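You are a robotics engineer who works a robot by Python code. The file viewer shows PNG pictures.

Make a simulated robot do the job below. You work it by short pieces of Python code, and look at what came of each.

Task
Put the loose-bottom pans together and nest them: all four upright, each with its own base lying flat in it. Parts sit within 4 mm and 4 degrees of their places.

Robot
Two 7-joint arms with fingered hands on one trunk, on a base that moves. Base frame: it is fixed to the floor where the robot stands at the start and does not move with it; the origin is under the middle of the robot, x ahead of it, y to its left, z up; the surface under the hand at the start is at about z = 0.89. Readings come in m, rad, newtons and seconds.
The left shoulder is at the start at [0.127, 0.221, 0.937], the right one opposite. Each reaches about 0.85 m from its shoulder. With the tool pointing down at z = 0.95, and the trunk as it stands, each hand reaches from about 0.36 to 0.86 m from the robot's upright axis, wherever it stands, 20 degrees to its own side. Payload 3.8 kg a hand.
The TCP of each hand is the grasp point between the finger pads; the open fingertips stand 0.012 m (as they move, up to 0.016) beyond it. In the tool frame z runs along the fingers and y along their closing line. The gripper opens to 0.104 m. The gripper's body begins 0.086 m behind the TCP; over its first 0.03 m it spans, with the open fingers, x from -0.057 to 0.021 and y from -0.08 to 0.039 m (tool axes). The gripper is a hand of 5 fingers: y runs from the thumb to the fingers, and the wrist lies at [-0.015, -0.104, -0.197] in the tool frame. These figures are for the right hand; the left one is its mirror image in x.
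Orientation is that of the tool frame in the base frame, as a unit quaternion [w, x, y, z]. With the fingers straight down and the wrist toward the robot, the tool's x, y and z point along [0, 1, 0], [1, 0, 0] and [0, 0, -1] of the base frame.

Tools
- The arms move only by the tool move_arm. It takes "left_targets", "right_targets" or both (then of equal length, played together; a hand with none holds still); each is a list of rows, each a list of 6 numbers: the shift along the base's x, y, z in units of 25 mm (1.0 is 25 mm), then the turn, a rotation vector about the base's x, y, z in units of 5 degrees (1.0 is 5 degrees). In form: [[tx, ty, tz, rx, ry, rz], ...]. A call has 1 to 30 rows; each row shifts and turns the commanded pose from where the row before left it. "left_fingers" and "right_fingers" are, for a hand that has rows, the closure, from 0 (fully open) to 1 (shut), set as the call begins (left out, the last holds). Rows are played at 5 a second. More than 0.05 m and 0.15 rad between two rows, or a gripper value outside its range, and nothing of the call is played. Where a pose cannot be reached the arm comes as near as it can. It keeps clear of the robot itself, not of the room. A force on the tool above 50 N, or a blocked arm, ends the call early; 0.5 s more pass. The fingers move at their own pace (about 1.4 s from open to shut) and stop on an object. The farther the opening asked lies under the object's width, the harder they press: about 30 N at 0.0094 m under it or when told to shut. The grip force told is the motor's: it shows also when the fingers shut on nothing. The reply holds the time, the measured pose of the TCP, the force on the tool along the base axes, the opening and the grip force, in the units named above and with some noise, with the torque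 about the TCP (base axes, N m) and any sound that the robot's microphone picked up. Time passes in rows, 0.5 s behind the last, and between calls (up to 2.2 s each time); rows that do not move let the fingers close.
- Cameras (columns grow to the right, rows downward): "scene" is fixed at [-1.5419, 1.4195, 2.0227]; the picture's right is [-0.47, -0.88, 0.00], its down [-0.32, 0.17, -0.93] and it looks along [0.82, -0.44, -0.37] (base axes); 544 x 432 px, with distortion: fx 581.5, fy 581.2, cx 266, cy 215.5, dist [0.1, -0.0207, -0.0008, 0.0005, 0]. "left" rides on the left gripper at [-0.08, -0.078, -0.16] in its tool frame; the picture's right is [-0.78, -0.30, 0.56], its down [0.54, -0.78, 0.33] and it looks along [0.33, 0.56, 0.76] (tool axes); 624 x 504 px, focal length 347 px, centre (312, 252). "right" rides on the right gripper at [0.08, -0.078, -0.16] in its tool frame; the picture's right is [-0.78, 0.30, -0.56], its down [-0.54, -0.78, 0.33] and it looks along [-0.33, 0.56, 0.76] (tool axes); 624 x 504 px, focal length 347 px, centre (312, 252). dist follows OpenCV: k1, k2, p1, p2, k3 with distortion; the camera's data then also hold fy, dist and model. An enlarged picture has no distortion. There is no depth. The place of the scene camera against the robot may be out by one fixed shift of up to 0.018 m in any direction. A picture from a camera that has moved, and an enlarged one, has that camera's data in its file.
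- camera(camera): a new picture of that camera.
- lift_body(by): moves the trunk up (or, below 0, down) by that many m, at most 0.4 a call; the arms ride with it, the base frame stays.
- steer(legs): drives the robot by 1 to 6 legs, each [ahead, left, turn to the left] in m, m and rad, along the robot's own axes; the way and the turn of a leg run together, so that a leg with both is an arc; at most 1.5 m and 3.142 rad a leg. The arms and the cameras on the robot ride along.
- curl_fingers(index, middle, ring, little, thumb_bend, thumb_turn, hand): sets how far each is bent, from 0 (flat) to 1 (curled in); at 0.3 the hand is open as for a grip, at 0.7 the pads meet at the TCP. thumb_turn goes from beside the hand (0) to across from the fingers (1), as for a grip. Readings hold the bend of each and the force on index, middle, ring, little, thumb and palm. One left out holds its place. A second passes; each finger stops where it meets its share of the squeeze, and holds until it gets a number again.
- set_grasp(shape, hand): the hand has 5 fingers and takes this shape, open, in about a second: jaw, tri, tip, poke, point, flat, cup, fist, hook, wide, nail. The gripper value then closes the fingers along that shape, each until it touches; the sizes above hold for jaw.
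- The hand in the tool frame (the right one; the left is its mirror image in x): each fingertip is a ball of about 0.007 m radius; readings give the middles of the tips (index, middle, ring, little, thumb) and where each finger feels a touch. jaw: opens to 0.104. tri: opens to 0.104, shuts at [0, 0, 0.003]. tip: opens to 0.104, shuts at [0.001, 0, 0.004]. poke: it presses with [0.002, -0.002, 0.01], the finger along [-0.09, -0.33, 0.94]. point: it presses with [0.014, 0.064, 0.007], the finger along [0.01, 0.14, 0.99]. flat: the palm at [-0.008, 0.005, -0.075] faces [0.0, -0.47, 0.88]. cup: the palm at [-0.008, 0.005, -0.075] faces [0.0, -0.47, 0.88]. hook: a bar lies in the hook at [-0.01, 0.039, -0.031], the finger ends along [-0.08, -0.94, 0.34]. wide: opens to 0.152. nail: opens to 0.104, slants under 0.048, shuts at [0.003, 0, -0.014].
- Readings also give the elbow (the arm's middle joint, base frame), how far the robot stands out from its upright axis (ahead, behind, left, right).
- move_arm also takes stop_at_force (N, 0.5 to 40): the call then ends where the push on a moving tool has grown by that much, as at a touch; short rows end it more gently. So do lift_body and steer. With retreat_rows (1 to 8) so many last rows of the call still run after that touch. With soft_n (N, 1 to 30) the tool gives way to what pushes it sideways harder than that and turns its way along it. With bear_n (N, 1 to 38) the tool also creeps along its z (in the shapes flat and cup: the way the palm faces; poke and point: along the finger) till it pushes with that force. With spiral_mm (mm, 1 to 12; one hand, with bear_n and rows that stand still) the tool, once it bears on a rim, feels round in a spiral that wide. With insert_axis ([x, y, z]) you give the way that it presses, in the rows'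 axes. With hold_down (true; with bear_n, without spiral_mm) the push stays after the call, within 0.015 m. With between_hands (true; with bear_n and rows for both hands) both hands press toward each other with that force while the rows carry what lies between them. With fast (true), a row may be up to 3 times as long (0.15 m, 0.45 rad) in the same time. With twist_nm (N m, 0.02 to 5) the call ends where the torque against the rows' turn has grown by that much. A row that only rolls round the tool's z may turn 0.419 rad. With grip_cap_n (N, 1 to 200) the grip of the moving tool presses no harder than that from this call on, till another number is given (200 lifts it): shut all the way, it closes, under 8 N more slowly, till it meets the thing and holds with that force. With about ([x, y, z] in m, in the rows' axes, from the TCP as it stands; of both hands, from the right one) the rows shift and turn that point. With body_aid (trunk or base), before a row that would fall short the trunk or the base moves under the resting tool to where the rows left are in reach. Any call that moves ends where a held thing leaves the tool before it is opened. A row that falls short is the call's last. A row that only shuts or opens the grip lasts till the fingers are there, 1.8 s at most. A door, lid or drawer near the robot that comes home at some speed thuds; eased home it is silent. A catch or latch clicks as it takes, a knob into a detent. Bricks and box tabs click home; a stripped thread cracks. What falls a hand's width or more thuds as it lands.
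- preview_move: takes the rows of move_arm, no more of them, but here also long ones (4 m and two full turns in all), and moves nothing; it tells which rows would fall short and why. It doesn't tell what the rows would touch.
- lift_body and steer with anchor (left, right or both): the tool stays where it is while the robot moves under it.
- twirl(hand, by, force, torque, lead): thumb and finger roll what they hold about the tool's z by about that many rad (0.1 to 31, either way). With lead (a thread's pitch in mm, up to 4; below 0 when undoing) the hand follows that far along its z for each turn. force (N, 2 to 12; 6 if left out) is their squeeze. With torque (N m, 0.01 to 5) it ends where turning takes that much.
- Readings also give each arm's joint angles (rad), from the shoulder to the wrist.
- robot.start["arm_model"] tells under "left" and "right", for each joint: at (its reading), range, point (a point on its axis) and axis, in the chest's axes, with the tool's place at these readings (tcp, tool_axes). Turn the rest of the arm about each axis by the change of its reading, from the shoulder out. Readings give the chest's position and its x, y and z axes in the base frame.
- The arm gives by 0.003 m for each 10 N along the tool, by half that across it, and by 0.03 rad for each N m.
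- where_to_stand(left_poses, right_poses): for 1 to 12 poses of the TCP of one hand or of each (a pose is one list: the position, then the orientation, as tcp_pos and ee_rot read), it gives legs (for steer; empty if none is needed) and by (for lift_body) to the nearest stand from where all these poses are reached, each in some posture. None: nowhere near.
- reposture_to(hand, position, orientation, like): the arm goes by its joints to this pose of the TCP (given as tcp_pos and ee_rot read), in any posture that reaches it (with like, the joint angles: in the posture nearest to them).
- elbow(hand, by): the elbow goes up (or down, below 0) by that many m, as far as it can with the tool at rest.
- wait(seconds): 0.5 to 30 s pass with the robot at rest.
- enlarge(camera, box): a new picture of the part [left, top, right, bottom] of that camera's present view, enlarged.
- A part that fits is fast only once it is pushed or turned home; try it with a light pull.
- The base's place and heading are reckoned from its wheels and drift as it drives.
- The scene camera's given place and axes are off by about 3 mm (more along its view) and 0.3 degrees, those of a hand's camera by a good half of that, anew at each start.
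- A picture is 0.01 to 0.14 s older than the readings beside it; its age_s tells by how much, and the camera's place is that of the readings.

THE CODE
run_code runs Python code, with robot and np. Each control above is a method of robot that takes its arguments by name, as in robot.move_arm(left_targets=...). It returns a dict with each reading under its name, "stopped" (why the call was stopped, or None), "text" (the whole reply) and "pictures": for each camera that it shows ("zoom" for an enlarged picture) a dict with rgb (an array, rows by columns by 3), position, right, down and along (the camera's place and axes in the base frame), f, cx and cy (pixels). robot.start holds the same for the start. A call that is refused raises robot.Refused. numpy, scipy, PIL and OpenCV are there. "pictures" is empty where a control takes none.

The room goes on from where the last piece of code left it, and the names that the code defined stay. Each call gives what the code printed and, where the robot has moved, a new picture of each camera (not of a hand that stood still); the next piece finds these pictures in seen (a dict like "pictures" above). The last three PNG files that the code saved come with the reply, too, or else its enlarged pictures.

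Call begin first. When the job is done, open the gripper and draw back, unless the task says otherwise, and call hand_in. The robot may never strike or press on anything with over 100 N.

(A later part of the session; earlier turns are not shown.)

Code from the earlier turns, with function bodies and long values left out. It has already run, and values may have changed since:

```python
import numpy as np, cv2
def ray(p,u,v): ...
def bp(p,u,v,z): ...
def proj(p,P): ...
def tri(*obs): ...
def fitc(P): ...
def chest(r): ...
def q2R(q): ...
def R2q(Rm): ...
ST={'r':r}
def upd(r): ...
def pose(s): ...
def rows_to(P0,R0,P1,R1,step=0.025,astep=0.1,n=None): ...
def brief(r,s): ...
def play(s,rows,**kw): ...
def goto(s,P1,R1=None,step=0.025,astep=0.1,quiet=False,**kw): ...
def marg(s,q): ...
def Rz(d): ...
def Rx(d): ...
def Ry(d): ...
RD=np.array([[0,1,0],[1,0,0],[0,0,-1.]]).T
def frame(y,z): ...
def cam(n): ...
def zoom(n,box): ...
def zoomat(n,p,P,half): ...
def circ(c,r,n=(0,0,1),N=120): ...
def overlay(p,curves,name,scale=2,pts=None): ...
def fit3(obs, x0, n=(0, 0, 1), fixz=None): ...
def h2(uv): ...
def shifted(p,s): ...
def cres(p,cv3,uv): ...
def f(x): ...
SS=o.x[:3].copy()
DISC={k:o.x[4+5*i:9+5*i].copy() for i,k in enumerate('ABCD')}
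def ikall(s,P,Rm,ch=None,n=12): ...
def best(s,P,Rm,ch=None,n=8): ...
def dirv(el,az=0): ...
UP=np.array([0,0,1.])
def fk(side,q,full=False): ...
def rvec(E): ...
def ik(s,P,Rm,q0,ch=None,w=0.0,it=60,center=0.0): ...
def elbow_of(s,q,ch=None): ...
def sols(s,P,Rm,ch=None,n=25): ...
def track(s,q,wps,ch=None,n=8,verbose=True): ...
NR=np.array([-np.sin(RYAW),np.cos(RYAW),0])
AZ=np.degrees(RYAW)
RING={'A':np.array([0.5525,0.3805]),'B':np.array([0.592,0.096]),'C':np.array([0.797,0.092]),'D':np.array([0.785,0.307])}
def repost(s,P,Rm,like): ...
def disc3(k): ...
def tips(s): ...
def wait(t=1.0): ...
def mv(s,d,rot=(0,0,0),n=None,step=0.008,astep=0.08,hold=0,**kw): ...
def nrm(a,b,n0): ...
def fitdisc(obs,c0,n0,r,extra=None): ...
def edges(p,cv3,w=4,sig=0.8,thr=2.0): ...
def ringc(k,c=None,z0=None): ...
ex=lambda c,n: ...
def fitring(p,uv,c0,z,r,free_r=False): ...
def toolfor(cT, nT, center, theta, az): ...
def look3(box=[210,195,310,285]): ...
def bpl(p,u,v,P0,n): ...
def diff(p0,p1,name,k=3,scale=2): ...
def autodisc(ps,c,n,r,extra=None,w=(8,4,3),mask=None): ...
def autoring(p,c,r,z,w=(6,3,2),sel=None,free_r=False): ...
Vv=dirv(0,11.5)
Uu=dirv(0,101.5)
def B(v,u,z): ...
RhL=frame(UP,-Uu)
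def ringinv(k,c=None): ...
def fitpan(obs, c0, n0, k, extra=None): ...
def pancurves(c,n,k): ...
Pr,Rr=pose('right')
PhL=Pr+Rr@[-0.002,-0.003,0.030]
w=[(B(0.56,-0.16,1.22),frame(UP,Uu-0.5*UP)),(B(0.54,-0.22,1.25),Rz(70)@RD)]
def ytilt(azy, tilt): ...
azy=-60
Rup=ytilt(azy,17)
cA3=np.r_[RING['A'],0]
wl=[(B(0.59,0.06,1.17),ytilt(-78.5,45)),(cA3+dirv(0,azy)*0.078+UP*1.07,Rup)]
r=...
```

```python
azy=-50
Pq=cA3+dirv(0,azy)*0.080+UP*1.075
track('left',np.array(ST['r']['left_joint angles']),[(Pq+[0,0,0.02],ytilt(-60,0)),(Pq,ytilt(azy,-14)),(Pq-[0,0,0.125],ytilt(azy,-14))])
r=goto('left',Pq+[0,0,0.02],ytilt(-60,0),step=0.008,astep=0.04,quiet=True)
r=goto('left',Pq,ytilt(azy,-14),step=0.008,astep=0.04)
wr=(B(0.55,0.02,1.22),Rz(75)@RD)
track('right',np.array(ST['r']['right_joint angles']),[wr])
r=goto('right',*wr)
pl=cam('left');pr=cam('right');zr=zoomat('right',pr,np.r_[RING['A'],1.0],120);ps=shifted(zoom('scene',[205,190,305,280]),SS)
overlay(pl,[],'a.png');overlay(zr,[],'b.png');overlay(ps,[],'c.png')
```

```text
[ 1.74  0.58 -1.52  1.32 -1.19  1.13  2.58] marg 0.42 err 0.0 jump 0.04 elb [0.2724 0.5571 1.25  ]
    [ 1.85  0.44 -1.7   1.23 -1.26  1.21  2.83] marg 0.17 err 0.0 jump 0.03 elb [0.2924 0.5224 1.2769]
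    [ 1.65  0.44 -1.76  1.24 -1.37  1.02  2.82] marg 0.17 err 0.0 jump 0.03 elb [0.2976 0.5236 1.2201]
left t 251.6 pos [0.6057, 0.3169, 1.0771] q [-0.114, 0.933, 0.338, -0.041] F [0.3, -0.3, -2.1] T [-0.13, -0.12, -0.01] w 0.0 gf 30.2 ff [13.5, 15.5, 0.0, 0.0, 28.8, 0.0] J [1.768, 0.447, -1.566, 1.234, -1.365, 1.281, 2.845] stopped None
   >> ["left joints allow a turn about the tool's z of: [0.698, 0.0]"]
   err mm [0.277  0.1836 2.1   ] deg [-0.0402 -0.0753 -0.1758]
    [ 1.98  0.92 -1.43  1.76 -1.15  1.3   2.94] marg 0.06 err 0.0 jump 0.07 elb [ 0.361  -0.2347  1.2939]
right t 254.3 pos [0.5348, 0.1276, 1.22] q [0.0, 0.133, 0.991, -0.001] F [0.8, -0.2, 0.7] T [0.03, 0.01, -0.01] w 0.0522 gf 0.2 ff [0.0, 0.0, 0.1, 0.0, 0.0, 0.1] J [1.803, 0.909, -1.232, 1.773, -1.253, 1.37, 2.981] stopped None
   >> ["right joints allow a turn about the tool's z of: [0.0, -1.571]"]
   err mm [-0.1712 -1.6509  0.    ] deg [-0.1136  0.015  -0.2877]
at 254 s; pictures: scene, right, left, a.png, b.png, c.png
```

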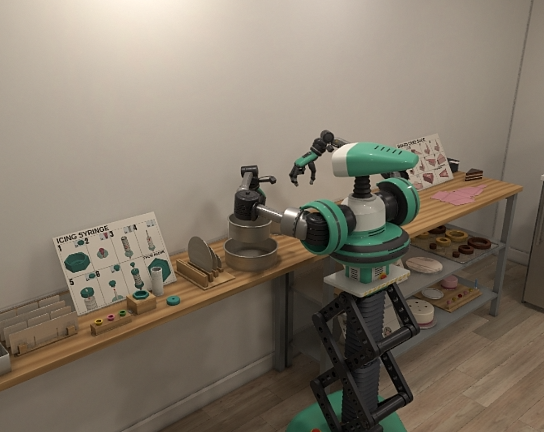

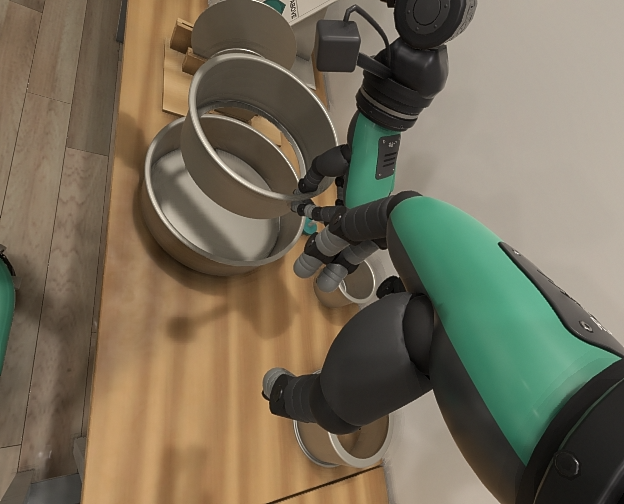

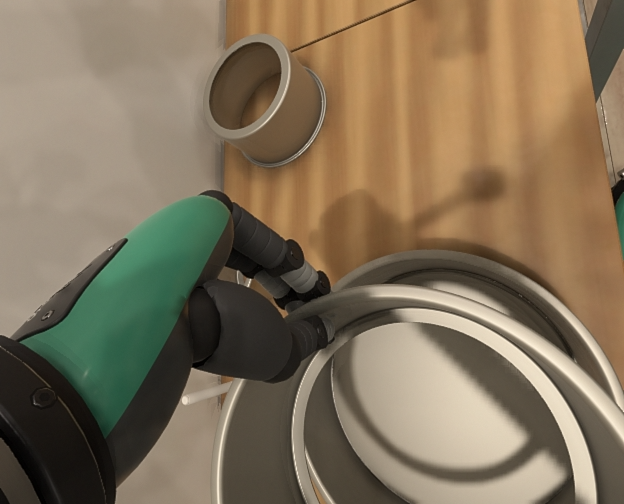

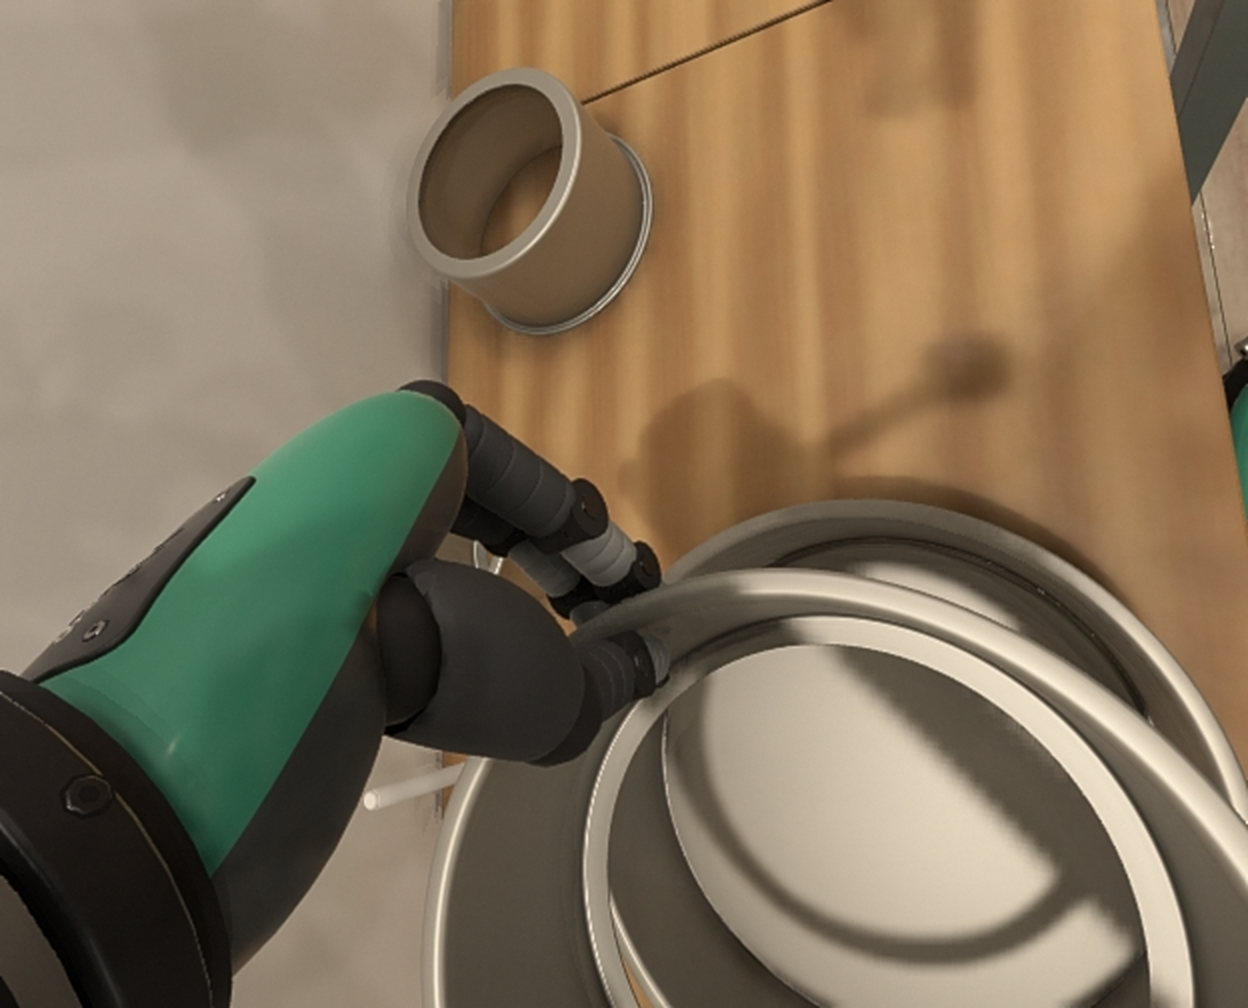

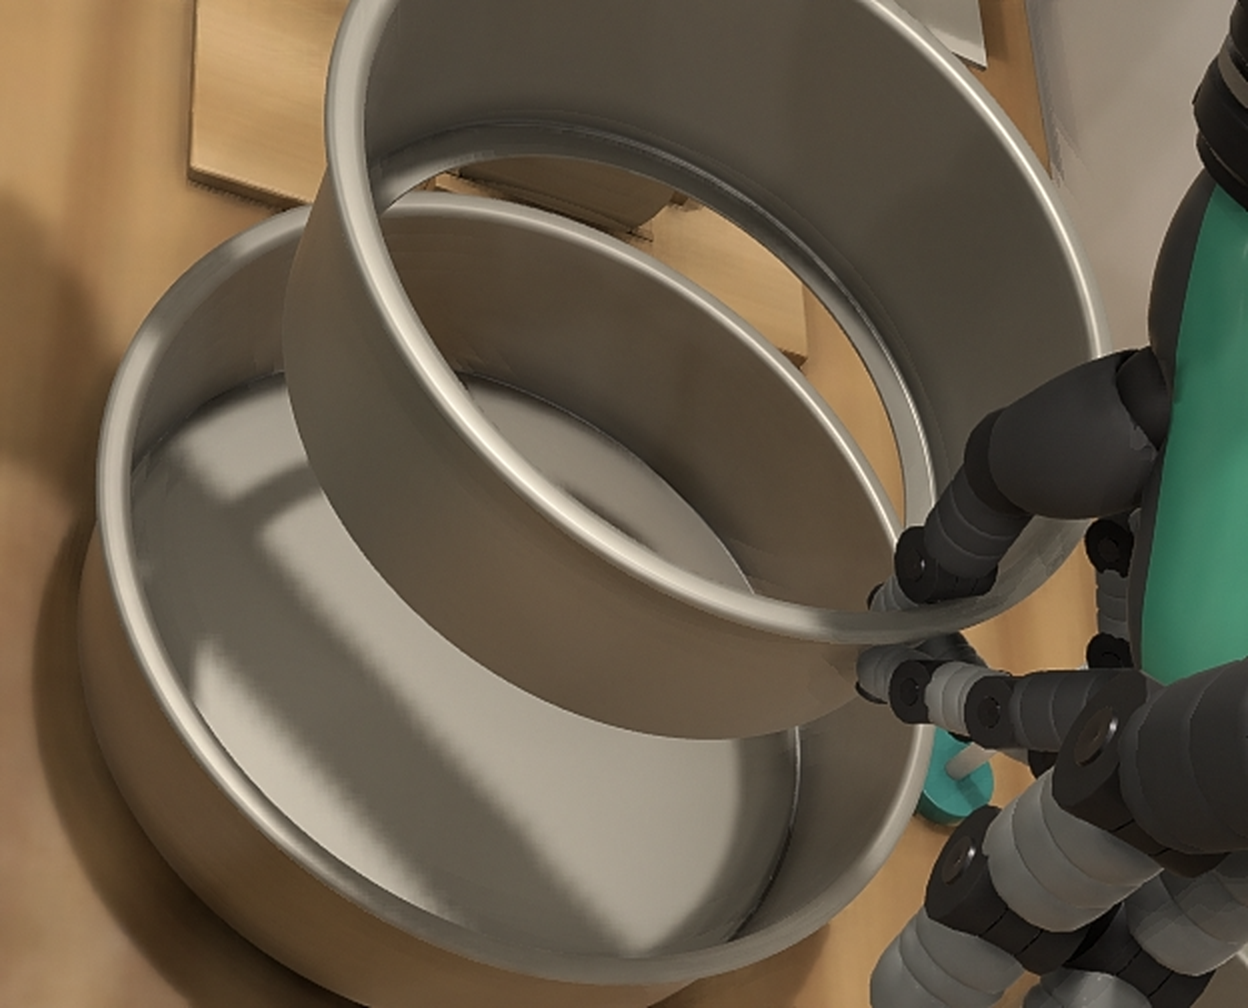

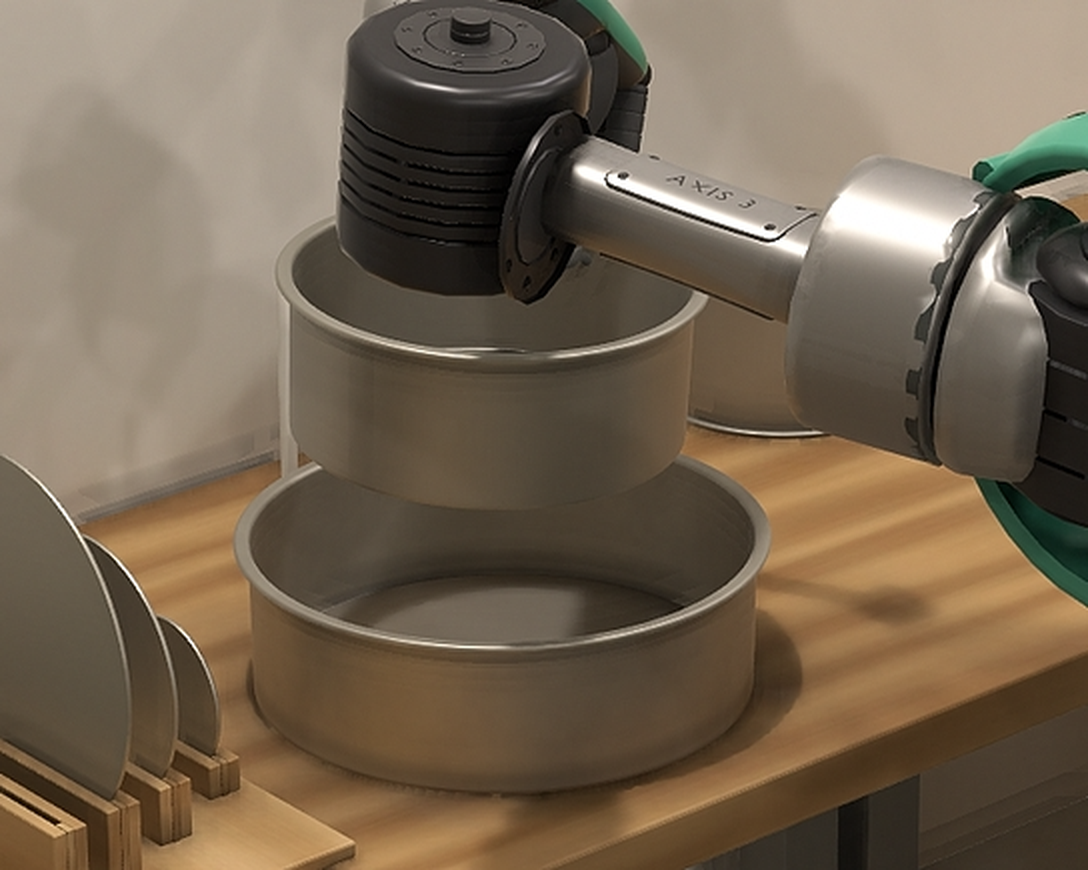

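```python
P,Rm=pose('left')
oL=[(pl,h2([(422,960),(440,850),(480,765),(680,582),(780,567),(900,588),(1050,648),(1170,735),(1240,810)]),0.0745,0.0969),(pl,h2([(608,870),(630,765),(700,678),(810,645),(930,672),(1050,750),(1125,860),(1150,980)]),0.002,0.078)]
oR=[(zr,h2([(348,5),(326,110),(345,240),(420,390),(540,520),(700,612),(860,644),(1000,612),(1110,340),(1070,215),(990,90),(905,5)]),0.0745,0.0969),(zr,h2([(400,200),(470,168),(570,160),(700,200),(810,290),(885,400),(906,500)]),0.001,0.078)]
oS=[(ps,h2([(275,275),(300,232),(300,317),(380,356),(490,372),(610,360),(690,322)]),0.0745,0.0969)]
h=dirv(0,azy);c0=P-h*0.089-UP*0.056
for nm,o in [('L',oL),('R',oR),('all',oL+oR+oS)]:
    c,n,e=fitpan(o,c0,UP,'B');print(nm,c,n,np.abs(e).max().round(1),'tool',Rm.T@(c-P),Rm.T@n)
print('A L',fitring(pl,h2([(680,565),(760,518),(870,498),(1000,527),(1110,590),(1200,690),(1245,780)]),RING['A'],0.9635,0.1224))
print('A R',autoring(zr,RING['A']-[0.002,0.002],0.1224,0.9635,w=(8,3,2),free_r=True))
print('A S',autoring(ps,RING['A'],0.1224,0.9635,w=(5,3,2),free_r=True))
```

```text
L [0.5515 0.389  1.0178] [-0.0452 -0.0295  0.9985] 3.1 tool [ 0.0049 -0.074   0.0785] [-0.0543 -0.2488 -0.967 ]
R [0.5468 0.3881 1.022 ] [-0.0385 -0.0424  0.9984] 1.6 tool [ 0.0007 -0.0773  0.0751] [-0.0574 -0.235  -0.9703]
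all [0.5496 0.3908 1.0193] [-0.0515 -0.043   0.9977] 3.8 tool [ 0.0046 -0.0769  0.0777] [-0.0677 -0.2424 -0.9678]
A L (array([0.5584, 0.3791, 0.1224]), np.float64(1.8))
A R (array([0.5536, 0.3796]), np.float64(0.1228917327424217), np.float64(0.2772875168182385), 99)
A S (array([0.5567, 0.3764]), np.float64(0.11863924164968334), np.float64(0.34483290615796675), 77)
at 254 s; pictures: none, as the robot has not moved
```

```python
r=mv('left',[0.0025,0.002,-0.06],rot=(-2,2.5,0),step=0.01)
r=mv('left',[0,0,-0.05],step=0.005,stop_at_force=3,hold=3)
pr=cam('right');zr=zoomat('right',pr,np.r_[RING['A'],0.96],110);overlay(zr,[],'b.png')
```

```text
left t 256.0 pos [0.6076, 0.3199, 1.0171] q [-0.106, 0.934, 0.335, -0.07] F [0.2, -0.8, -1.7] T [-0.15, -0.1, -0.01] w 0.0 gf 29.9 ff [13.5, 15.0, 0.1, 0.1, 28.5, 0.1] J [1.646, 0.431, -1.587, 1.169, -1.361, 1.211, 2.779] stopped None
   >> ["left joints allow a turn about the tool's z of: [0.698, -0.175]"]
left t 259.0 pos [0.6081, 0.3201, 0.9656] q [-0.106, 0.934, 0.335, -0.069] F [-0.7, -0.6, -1.9] T [-0.13, -0.1, 0.06] w 0.0 gf 29.8 ff [13.6, 14.9, 0.0, 0.0, 28.7, 0.0] J [1.569, 0.424, -1.613, 1.155, -1.395, 1.131, 2.756] stopped None
   >> ["left joints allow a turn about the tool's z of: [0.698, -0.175]"]
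at 259 s; pictures: scene, left, b.png
```

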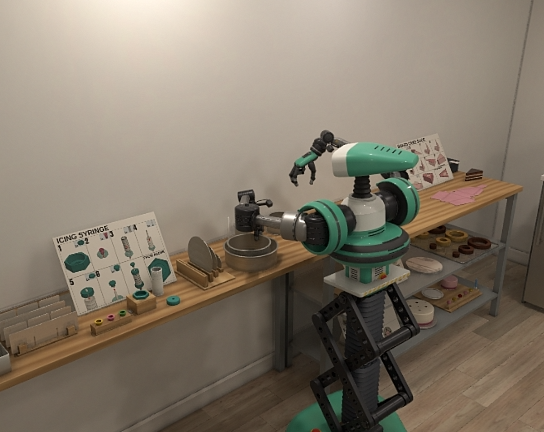

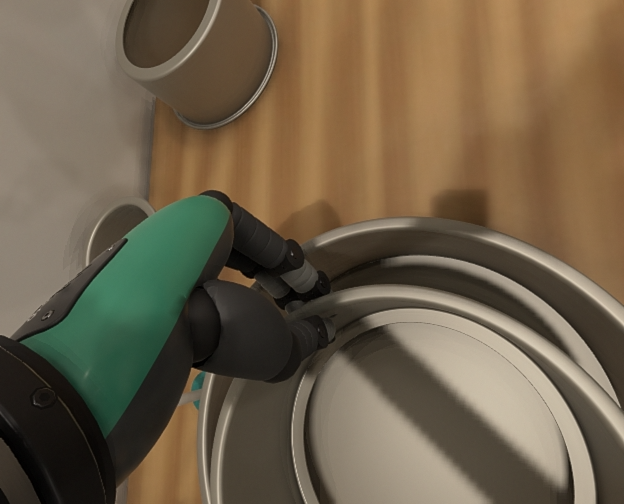

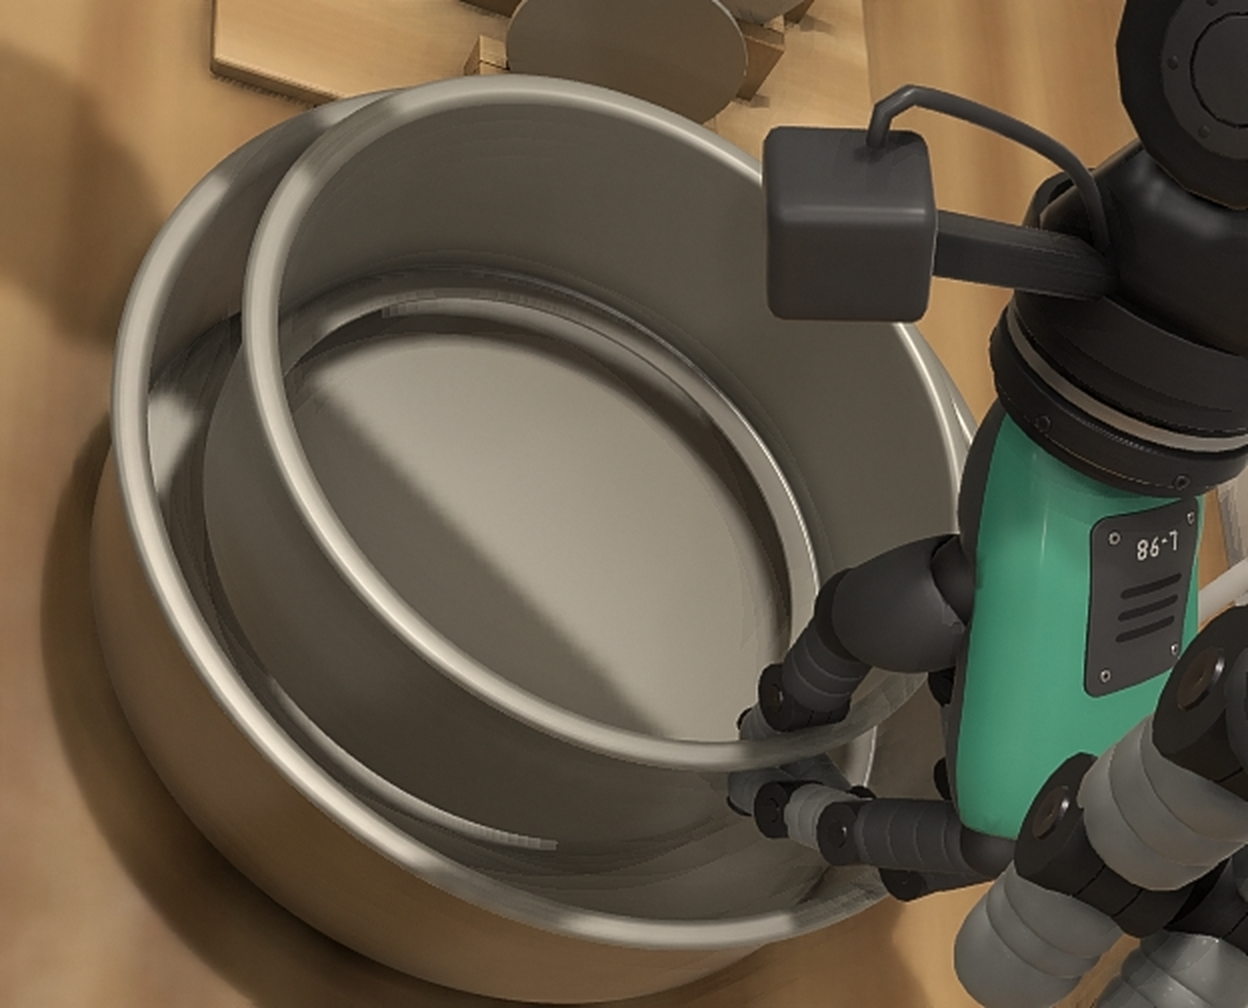

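```python
r=mv('left',[0,0,-0.02],step=0.002,stop_at_force=3)
r=wait(0.8);brief(r,'left')
ax=np.array([h[1],-h[0],0])
r=mv('left',[0,0,0],rot=ax*12,n=8,hold=3,stop_at_force=6)
pr=cam('right');zr=zoomat('right',pr,np.r_[RING['A'],0.96],110);overlay(zr,[],'b.png')
```

```text
left t 260.5 pos [0.6092, 0.3185, 0.9616] q [-0.105, 0.934, 0.335, -0.07] F [-0.1, 0.5, -1.7] T [-0.15, -0.17, 0.03] w 0.0 gf 30.3 ff [13.1, 16.7, 0.1, 0.1, 29.1, 0.0] J [1.56, 0.421, -1.614, 1.148, -1.396, 1.122, 2.752] stopped stopped in row 5 (left hand): the force on the tool changed by as much as was asked; the commanded pose now lies on the row's line, as far along as the tool got
   >> ["left joints allow a turn about the tool's z of: [0.524, -0.175]", "stopped in row 5 (left hand): the force on the tool changed by as much as was asked; the commanded pose now lies on the row's line, as far along as the tool got"]
left t 261.3 pos [0.609, 0.318, 0.9618] q [-0.105, 0.934, 0.335, -0.069] F [0.3, 1.5, -0.8] T [-0.14, -0.11, 0.03] w 0.0 gf 30.1 ff [13.1, 17.1, 0.0, 0.0, 29.1, 0.0] J [1.56, 0.419, -1.614, 1.15, -1.398, 1.122, 2.754] stopped None
left t 264.2 pos [0.609, 0.3182, 0.9613] q [-0.01, 0.942, 0.335, -0.035] F [0.5, 0.6, -1.4] T [-0.01, -0.02, -0.07] w 0.0 gf 30.4 ff [13.8, 14.5, 0.0, 0.1, 28.4, 0.0] J [1.487, 0.569, -1.55, 1.307, -1.377, 0.942, 2.704] stopped None
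   >> ["left joints allow a turn about the tool's z of: [0.873, -0.175]"]
at 264 s; pictures: scene, left, b.png
```

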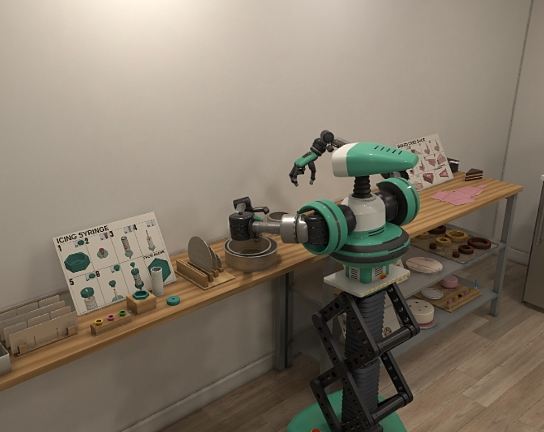

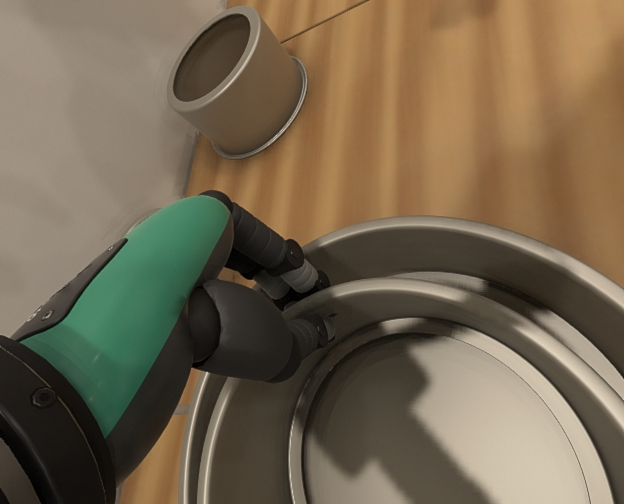

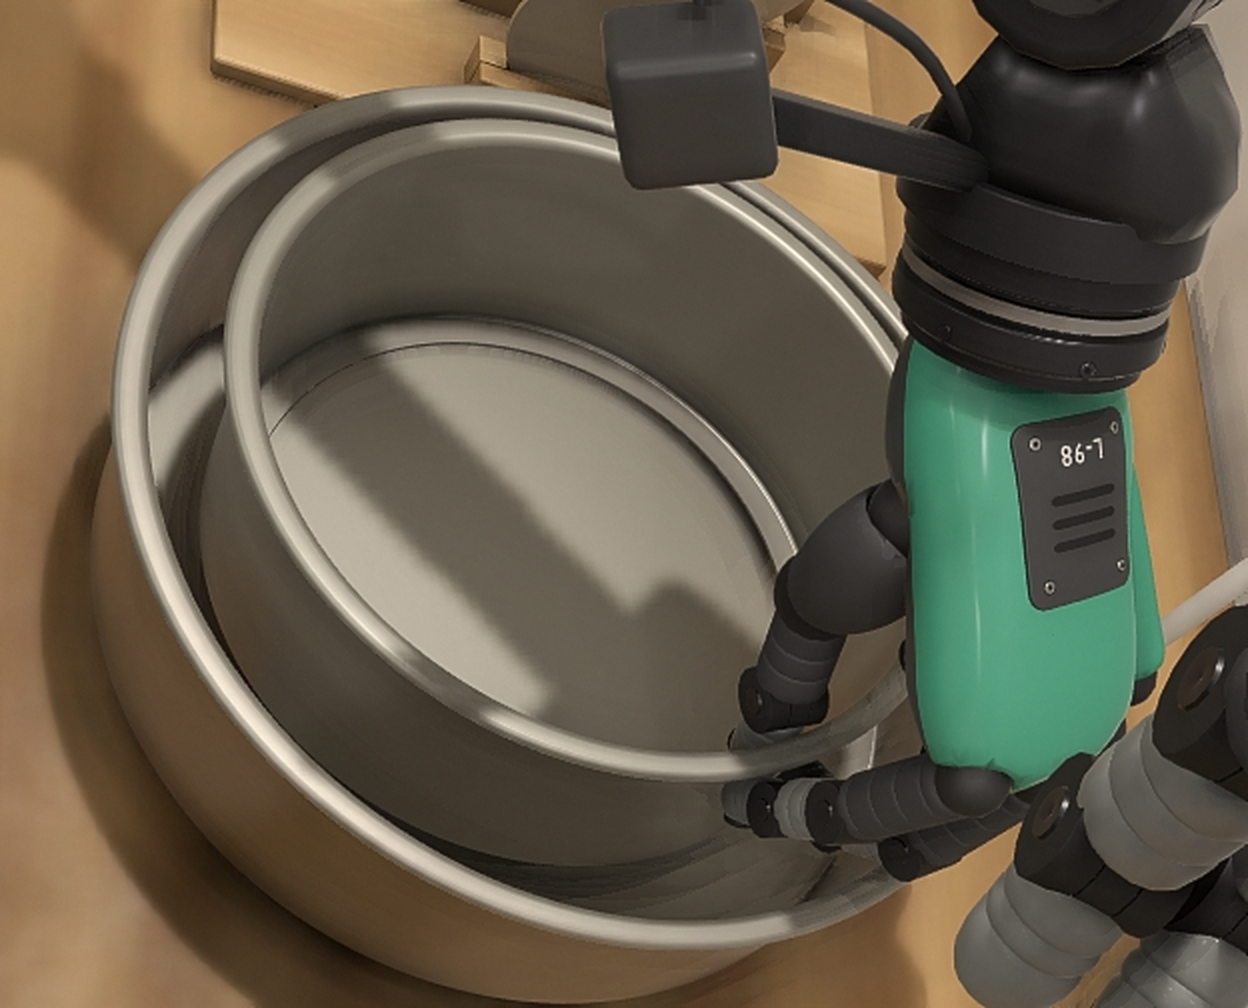

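```python
r=mv('left',-h*0.002+[0,0,-0.003],rot=ax*4,n=4,hold=1,stop_at_force=5)
r=mv('left',[0,0,-0.014],step=0.0015,stop_at_force=3)
r=wait(0.8);brief(r,'left');print(r['left_fingertips'])
pr=cam('right');zr=zoomat('right',pr,np.r_[RING['A'],0.96],110);overlay(zr,[],'b.png')
```

```text
left t 265.6 pos [0.6068, 0.3216, 0.9569] q [0.023, 0.942, 0.333, -0.021] F [0.5, -0.1, -1.6] T [-0.01, 0.01, 0.01] w 0.0 gf 29.9 ff [14.1, 14.2, 0.0, 0.0, 27.9, 0.0] J [1.449, 0.618, -1.525, 1.353, -1.361, 0.878, 2.665] stopped None
   >> ["left joints allow a turn about the tool's z of: [0.873, -0.175]"]
left t 267.8 pos [0.6079, 0.322, 0.9494] q [0.021, 0.942, 0.333, -0.022] F [0.4, -0.3, -1.3] T [-0.01, -0.03, -0.02] w 0.0 gf 29.9 ff [13.7, 14.3, 0.1, 0.0, 27.5, 0.0] J [1.436, 0.613, -1.527, 1.342, -1.363, 0.869, 2.656] stopped stopped in row 8 (left hand): the force on the tool changed by as much as was asked; the commanded pose now lies on the row's line, as far along as the tool got
   >> ["left joints allow a turn about the tool's z of: [0.873, -0.175]", "stopped in row 8 (left hand): the force on the tool changed by as much as was asked; the commanded pose now lies on the row's line, as far along as the tool got"]
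left t 268.6 pos [0.6078, 0.322, 0.9494] q [0.023, 0.942, 0.333, -0.022] F [-0.1, 0.7, -1.2] T [0.0, -0.03, 0.03] w 0.0 gf 29.7 ff [13.6, 14.0, 0.0, 0.0, 28.1, 0.0] J [1.436, 0.613, -1.527, 1.342, -1.363, 0.869, 2.656] stopped None
[[-0.0077, 0.0041, 0.0022], [0.0098, 0.0026, 0.004], [0.0249, -0.0039, -0.066], [0.037, -0.0061, -0.0713], [0.0006, -0.0058, 0.0019]]
at 269 s; pictures: scene, left, b.png
```

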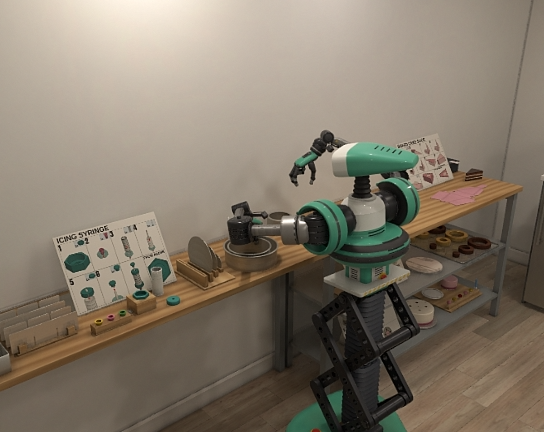

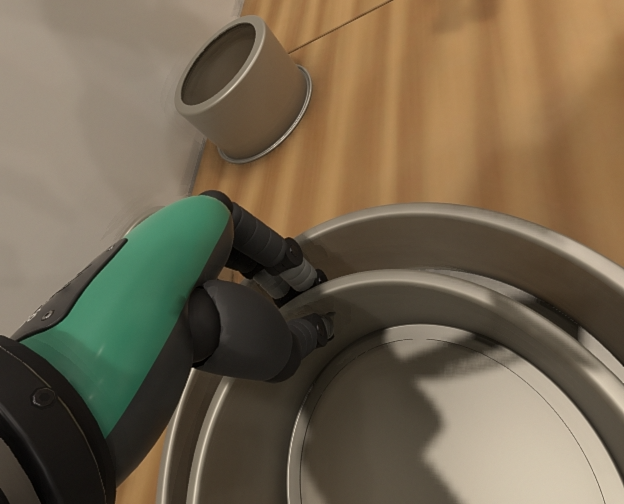

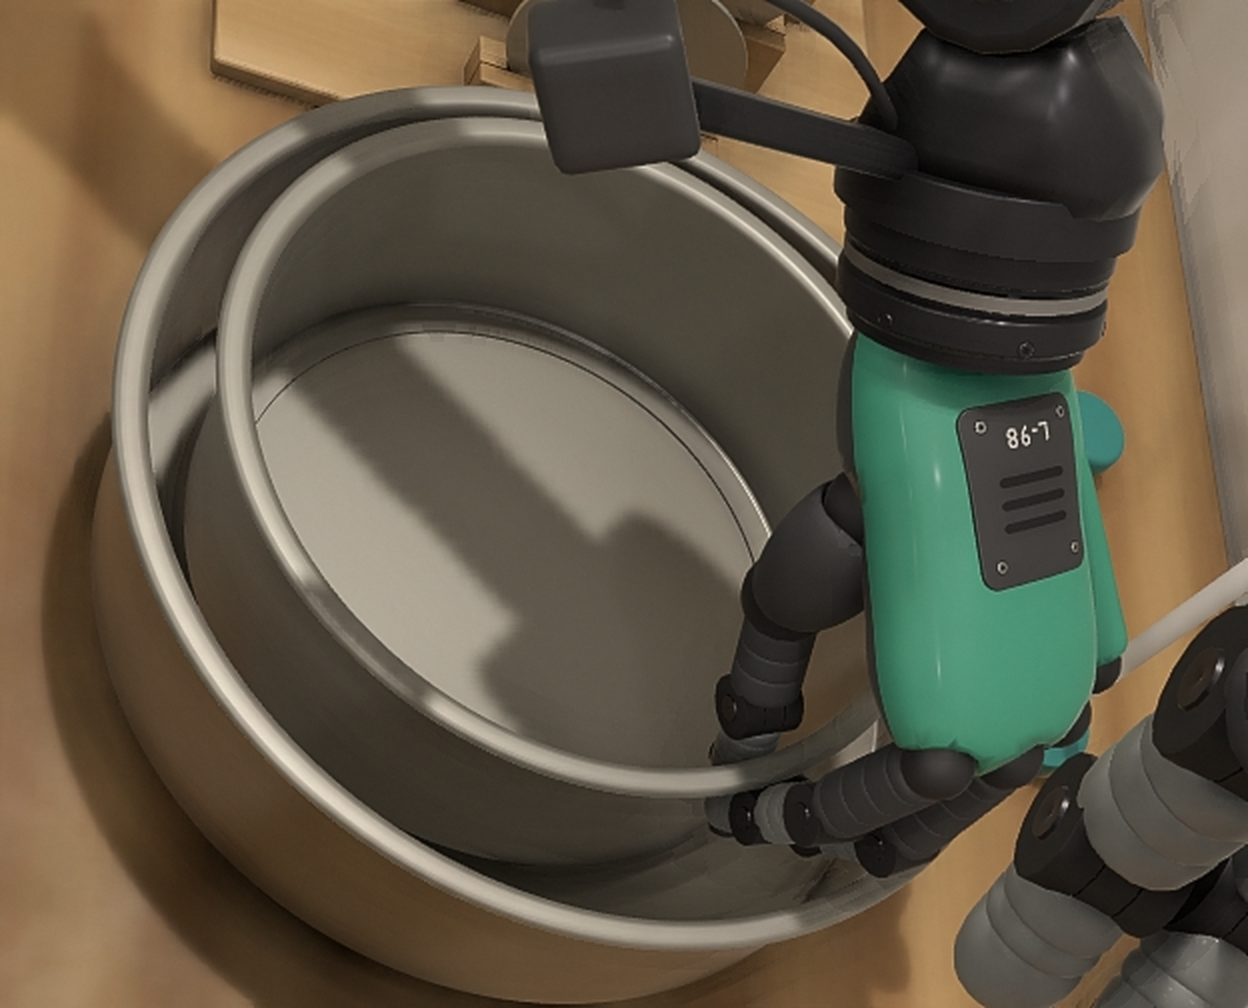

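```python
r=upd(robot.curl_fingers(thumb_bend=0.45,hand='left'));brief(r,'left');print(r['left_fingertips'])
r=mv('left',h*0.008+[0,0,0.010],step=0.003,stop_at_force=4)
r=mv('left',h*0.004+[0,0,0.025],step=0.005,stop_at_force=4)
r=mv('left',[0,0,0.08],step=0.02)
pr=cam('right');zr=zoomat('right',pr,np.r_[RING['A'],0.96],110);overlay(zr,[],'b.png')
```

```text
left t 269.8 pos [0.608, 0.3217, 0.9498] q [0.022, 0.942, 0.335, -0.021] F [0.9, 0.2, 0.1] T [-0.01, -0.02, -0.01] w 0.0297 gf 0.1 ff [0.3, 0.3, 0.1, 0.1, 0.1, 0.0] J [1.438, 0.613, -1.527, 1.342, -1.363, 0.869, 2.658] stopped None
[[-0.0075, 0.0036, 0.0037], [0.0087, 0.004, 0.0033], [0.0249, -0.0039, -0.066], [0.0358, -0.0056, -0.071], [0.0051, -0.039, 0.0032]]
left t 271.2 pos [0.6128, 0.3161, 0.9602] q [0.026, 0.942, 0.335, -0.02] F [-1.1, -0.3, -0.5] T [0.03, 0.01, 0.01] w 0.0297 gf 0.0 ff [0.0, 0.0, 0.1, 0.0, 0.0, 0.0] J [1.452, 0.595, -1.52, 1.332, -1.363, 0.876, 2.669] stopped None
   >> ["left joints allow a turn about the tool's z of: [0.873, -0.175]"]
left t 272.8 pos [0.6155, 0.3121, 0.985] q [0.025, 0.942, 0.334, -0.018] F [0.7, 0.4, -0.8] T [0.03, -0.02, 0.02] w 0.0297 gf 0.0 ff [0.0, 0.0, 0.1, 0.0, 0.0, 0.1] J [1.492, 0.592, -1.508, 1.339, -1.356, 0.915, 2.695] stopped None
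   >> ["left joints allow a turn about the tool's z of: [0.873, -0.175]"]
left t 274.0 pos [0.6146, 0.312, 1.0653] q [0.025, 0.942, 0.334, -0.018] F [-0.2, 0.4, 0.5] T [0.0, 0.01, 0.01] w 0.0297 gf 0.0 ff [0.1, 0.0, 0.0, 0.1, 0.0, 0.0] J [1.613, 0.595, -1.457, 1.351, -1.318, 1.044, 2.752] stopped None
   >> ["left joints allow a turn about the tool's z of: [0.873, -0.175]"]
at 274 s; pictures: scene, left, b.png
```

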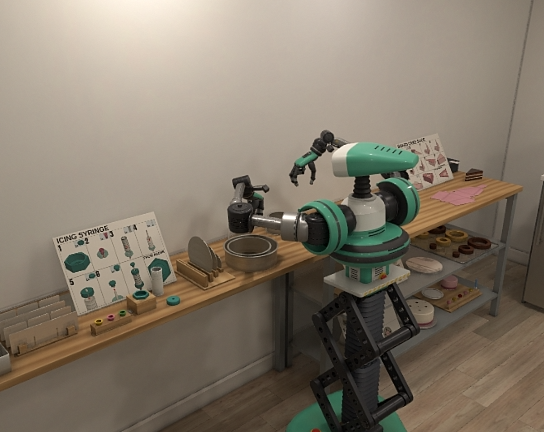

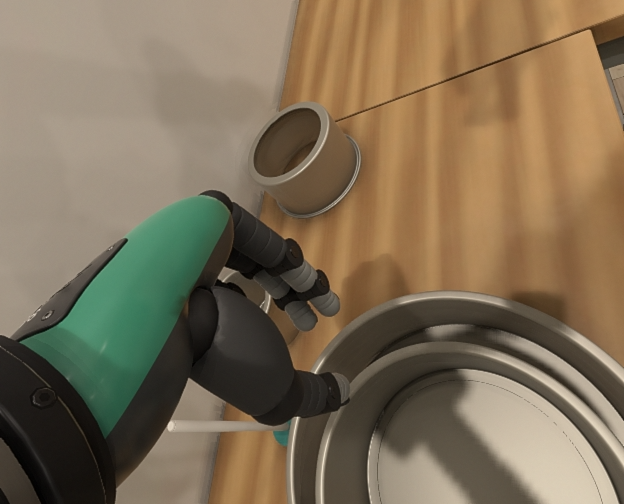

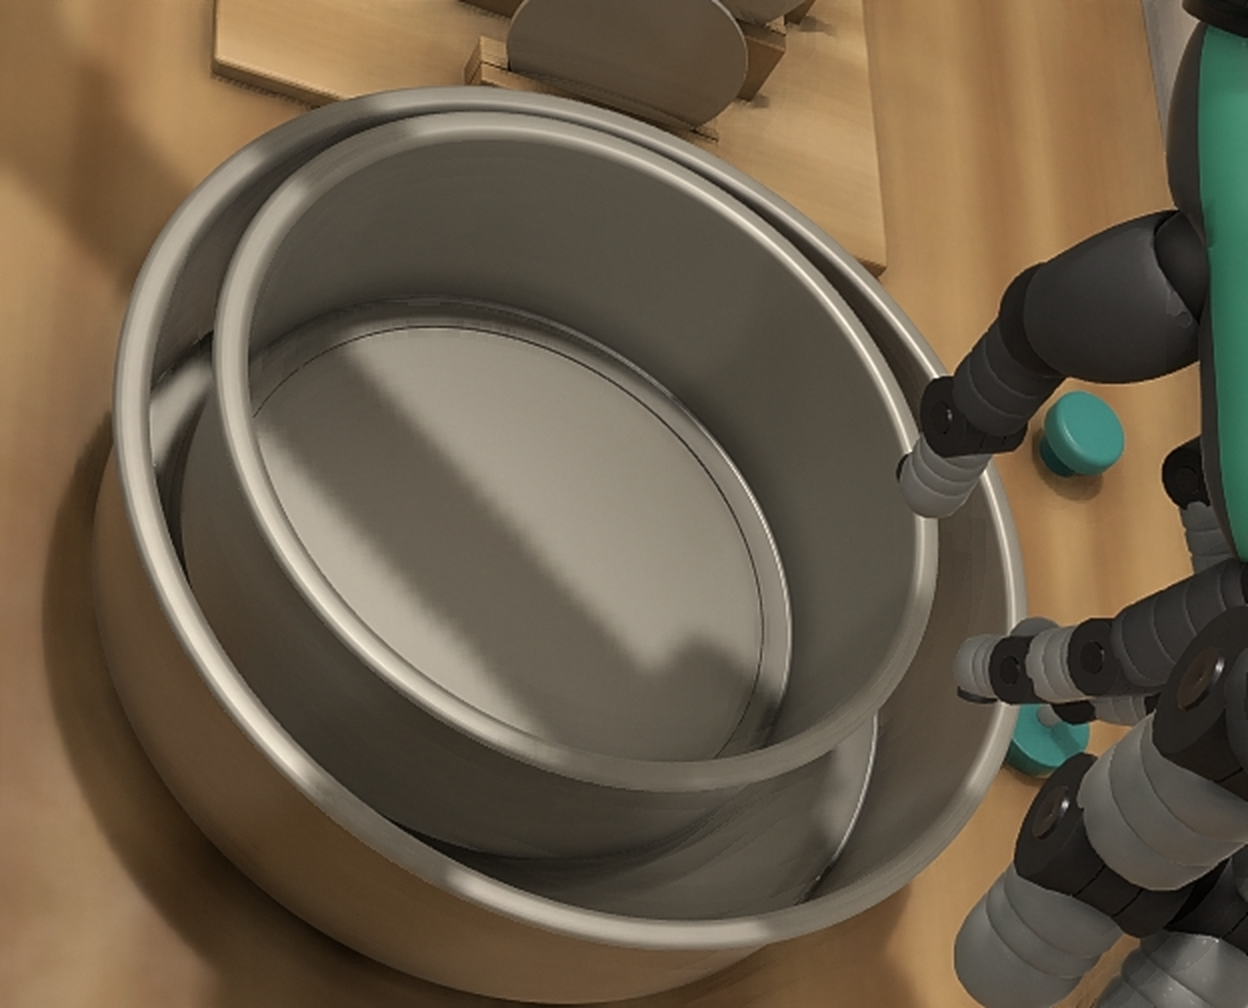

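```python
xa=autoring(zr,[0.5536,0.3796],0.1226,0.9635,w=(4,2,2),free_r=True);print('A',xa)
xb=fitring(zr,h2([(214,350),(240,230),(330,140),(460,111),(620,133),(790,240),(900,390),(938,550),(900,690),(800,765),(660,792),(500,750),(360,660),(260,520)]),xa[0],0.9675,0.097,True);print('B',xb)
xb=autoring(zr,xb[0][:2],0.0971,0.9675,w=(3,2),free_r=True);print('B',xb)
zB=dirv(58,AZ);RgB=frame(NR,zB);cdB=DISC['B'][:3];PgB=cdB-zB*(0.087-0.014)
cB3=np.r_[xb[0],0]
w1=[(B(0.60,0.26,1.17),frame(UP,dirv(45,-40))),(B(0.66,0.36,1.2),frame(UP,dirv(35,10))),(PgB+[0,0,0.13]-zB*0.02,RgB),(PgB-zB*0.045,RgB)]
w2=[(PgB,RgB),(PgB+[0,0,0.16],RgB),(cB3-Vv*0.02+UP*1.17,frame(UP,dirv(55,5))),(cB3-Vv*0.05+UP*1.07,frame(UP,dirv(20,0))),(cB3-Vv*0.05+UP*0.99,frame(UP,dirv(20,0))),(cB3-Vv*0.09+UP*0.99,frame(UP,dirv(45,0)))]
track('left',np.array(ST['r']['left_joint angles']),w1+w2,n=12)
```

```text
A (array([0.5536, 0.3799]), np.float64(0.12264685733900087), np.float64(0.16859348922266276), 95)
B (array([0.5447, 0.3917, 0.0979]), np.float64(1.3))
B (array([0.5449, 0.3916]), np.float64(0.09713854614680927), np.float64(0.16837279928524584), 106)
    [ 1.44  1.33 -1.34  2.06 -0.88  0.26  2.42] marg 0.21 err 0.0 jump 0.13 elb [0.0846 0.6622 1.2175]
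    [ 1.81  1.3  -1.76  2.25 -0.06 -0.92  1.66] marg 0.03 err 0.0001 jump 0.6 elb [0.0933 0.6608 1.2426]
    [ 1.78  1.24 -1.36  2.04  0.9  -1.94  2.32] marg 0.07 err 0.0 jump 0.13 elb [0.11   0.6568 1.2532]
    [ 1.64  1.33 -1.55  2.16  0.78 -1.77  2.52] marg 0.09 err 0.0 jump 0.04 elb [0.0854 0.6623 1.2314]
    [ 1.47  1.26 -1.47  2.07  0.69 -1.71  2.54] marg 0.24 err 0.0 jump 0.02 elb [0.1035 0.6587 1.2133]
    [ 1.86  1.2  -1.43  1.98  0.92 -1.93  2.31] marg 0.08 err 0.0 jump 0.05 elb [0.118  0.6538 1.264 ]
    [ 1.75  1.16 -1.54  2.39  0.51 -1.16  1.36] marg 0.11 err 0.0 jump 0.11 elb [0.1332 0.6509 1.2475]
    [ 0.92  1.2  -1.54  2.33 -1.12 -1.15  2.03] marg 0.03 err 0.0024 jump 0.15 elb [0.0901 0.6485 1.1434]
    [ 0.58  1.08 -1.36  2.12 -1.37 -1.12  2.14] marg 0.19 err 0.0 jump 0.04 elb [0.0798 0.6274 1.0901]
    [ 0.5   1.24 -1.15  2.46 -0.66 -0.99  1.67] marg 0.05 err 0.0 jump 0.07 elb [0.0514 0.6464 1.1268]
at 274 s; pictures: none, as the robot has not moved
```

```python
c_,C_=chest(ST['r'])
for dz,back in [(0.0,0.07),(0.1,0.005)]:
  ch=(c_+[0,0,dz]-Vv*back,Rz(11.6)@Ry(3.8 if dz==0 else 1))
  for azI in [-15]:
    print(dz,back,azI);hI=dirv(0,azI)
    w2=[(PgB,RgB),(PgB+[0,0,0.16],RgB),(cB3-hI*0.02+UP*1.17,frame(UP,dirv(55,azI))),(cB3-hI*0.05+UP*1.07,frame(UP,dirv(20,azI))),(cB3-hI*0.05+UP*0.99,frame(UP,dirv(20,azI))),(cB3-hI*0.09+UP*0.99,frame(UP,dirv(45,azI)))]
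    q0=ik('left',*pose('left'),np.array(ST['r']['left_joint angles']),ch)[0]
    track('left',q0,w1+w2,ch=ch,n=12)
```

```text
0.0 0.07 -15
    [ 1.39  1.12 -1.25  1.77 -0.85  0.37  2.33] marg 0.41 err 0.0 jump 0.14 elb [0.074  0.6329 1.2006]
    [ 1.85  1.12 -1.82  1.98 -0.07 -0.83  1.73] marg 0.28 err 0.0 jump 0.39 elb [0.075  0.6328 1.2551]
    [ 1.74  1.05 -1.36  1.75  0.81 -1.86  2.24] marg 0.15 err 0.0 jump 0.12 elb [0.0936 0.6256 1.2533]
    [ 1.64  1.14 -1.54  1.88  0.76 -1.7   2.45] marg 0.16 err 0.0 jump 0.03 elb [0.0709 0.6355 1.2303]
    [ 1.48  1.07 -1.46  1.77  0.67 -1.65  2.45] marg 0.31 err 0.0 jump 0.01 elb [0.0882 0.6281 1.2074]
    [ 1.84  1.02 -1.46  1.69  0.86 -1.83  2.24] marg 0.17 err 0.0 jump 0.04 elb [0.0998 0.6209 1.2697]
    [ 1.71  1.18 -1.53  2.03  0.89 -0.56  0.81] marg 0.25 err 0.0 jump 0.24 elb [0.0609 0.6385 1.2411]
    [ 0.31  1.04 -0.63  2.01 -1.63 -0.43  2.56] marg 0.38 err 0.0 jump 0.24 elb [-0.012   0.6087  1.0778]
    [ 0.51  1.04 -1.03  1.82 -1.78 -0.68  2.73] marg 0.27 err 0.0 jump 0.03 elb [0.0122 0.6092 1.0826]
    [ 0.57  1.31 -0.98  2.13 -0.75 -0.35  1.93] marg 0.31 err 0.0 jump 0.13 elb [-0.0184  0.6402  1.1503]
0.1 0.005 -15
    [ 0.85  1.24 -1.03  2.   -0.64  0.22  1.93] marg 0.32 err 0.0 jump 0.18 elb [0.0813 0.6532 1.2637]
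    [ 0.91  1.23 -1.17  2.17 -0.43 -0.89  1.7 ] marg 0.33 err 0.0 jump 0.1 elb [0.0885 0.6518 1.2625]
    [ 0.87  1.15 -0.71  2.09  0.55 -1.92  2.29] marg 0.09 err 0.0 jump 0.12 elb [0.103  0.648  1.2589]
    [ 0.75  1.22 -0.93  2.1   0.45 -1.71  2.52] marg 0.11 err 0.0 jump 0.03 elb [0.0788 0.6508 1.2528]
    [ 0.62  1.09 -0.84  1.96  0.33 -1.66  2.46] marg 0.3 err 0.0 jump 0.01 elb [0.0918 0.6356 1.2163]
    [ 0.99  1.15 -0.8   2.05  0.58 -1.92  2.28] marg 0.09 err 0.0 jump 0.06 elb [0.1128 0.6483 1.27  ]
    [ 0.98  1.31 -1.13  2.27  0.39 -0.54  1.05] marg 0.13 err 0.0 jump 0.22 elb [0.0731 0.6584 1.2838]
    [ 0.13  1.09 -0.85  1.95 -1.88 -0.74  2.7 ] marg 0.24 err 0.0 jump 0.23 elb [0.0268 0.6214 1.1795]
    [ 0.41  1.   -1.29  1.68 -1.9  -0.98  2.77] marg 0.23 err 0.0 jump 0.04 elb [0.07   0.6117 1.1667]
    [ 0.41  1.29 -1.23  2.07 -1.35 -0.57  2.36] marg 0.26 err 0.0 jump 0.07 elb [0.0345 0.6483 1.2363]
at 274 s; pictures: none, as the robot has not moved
```

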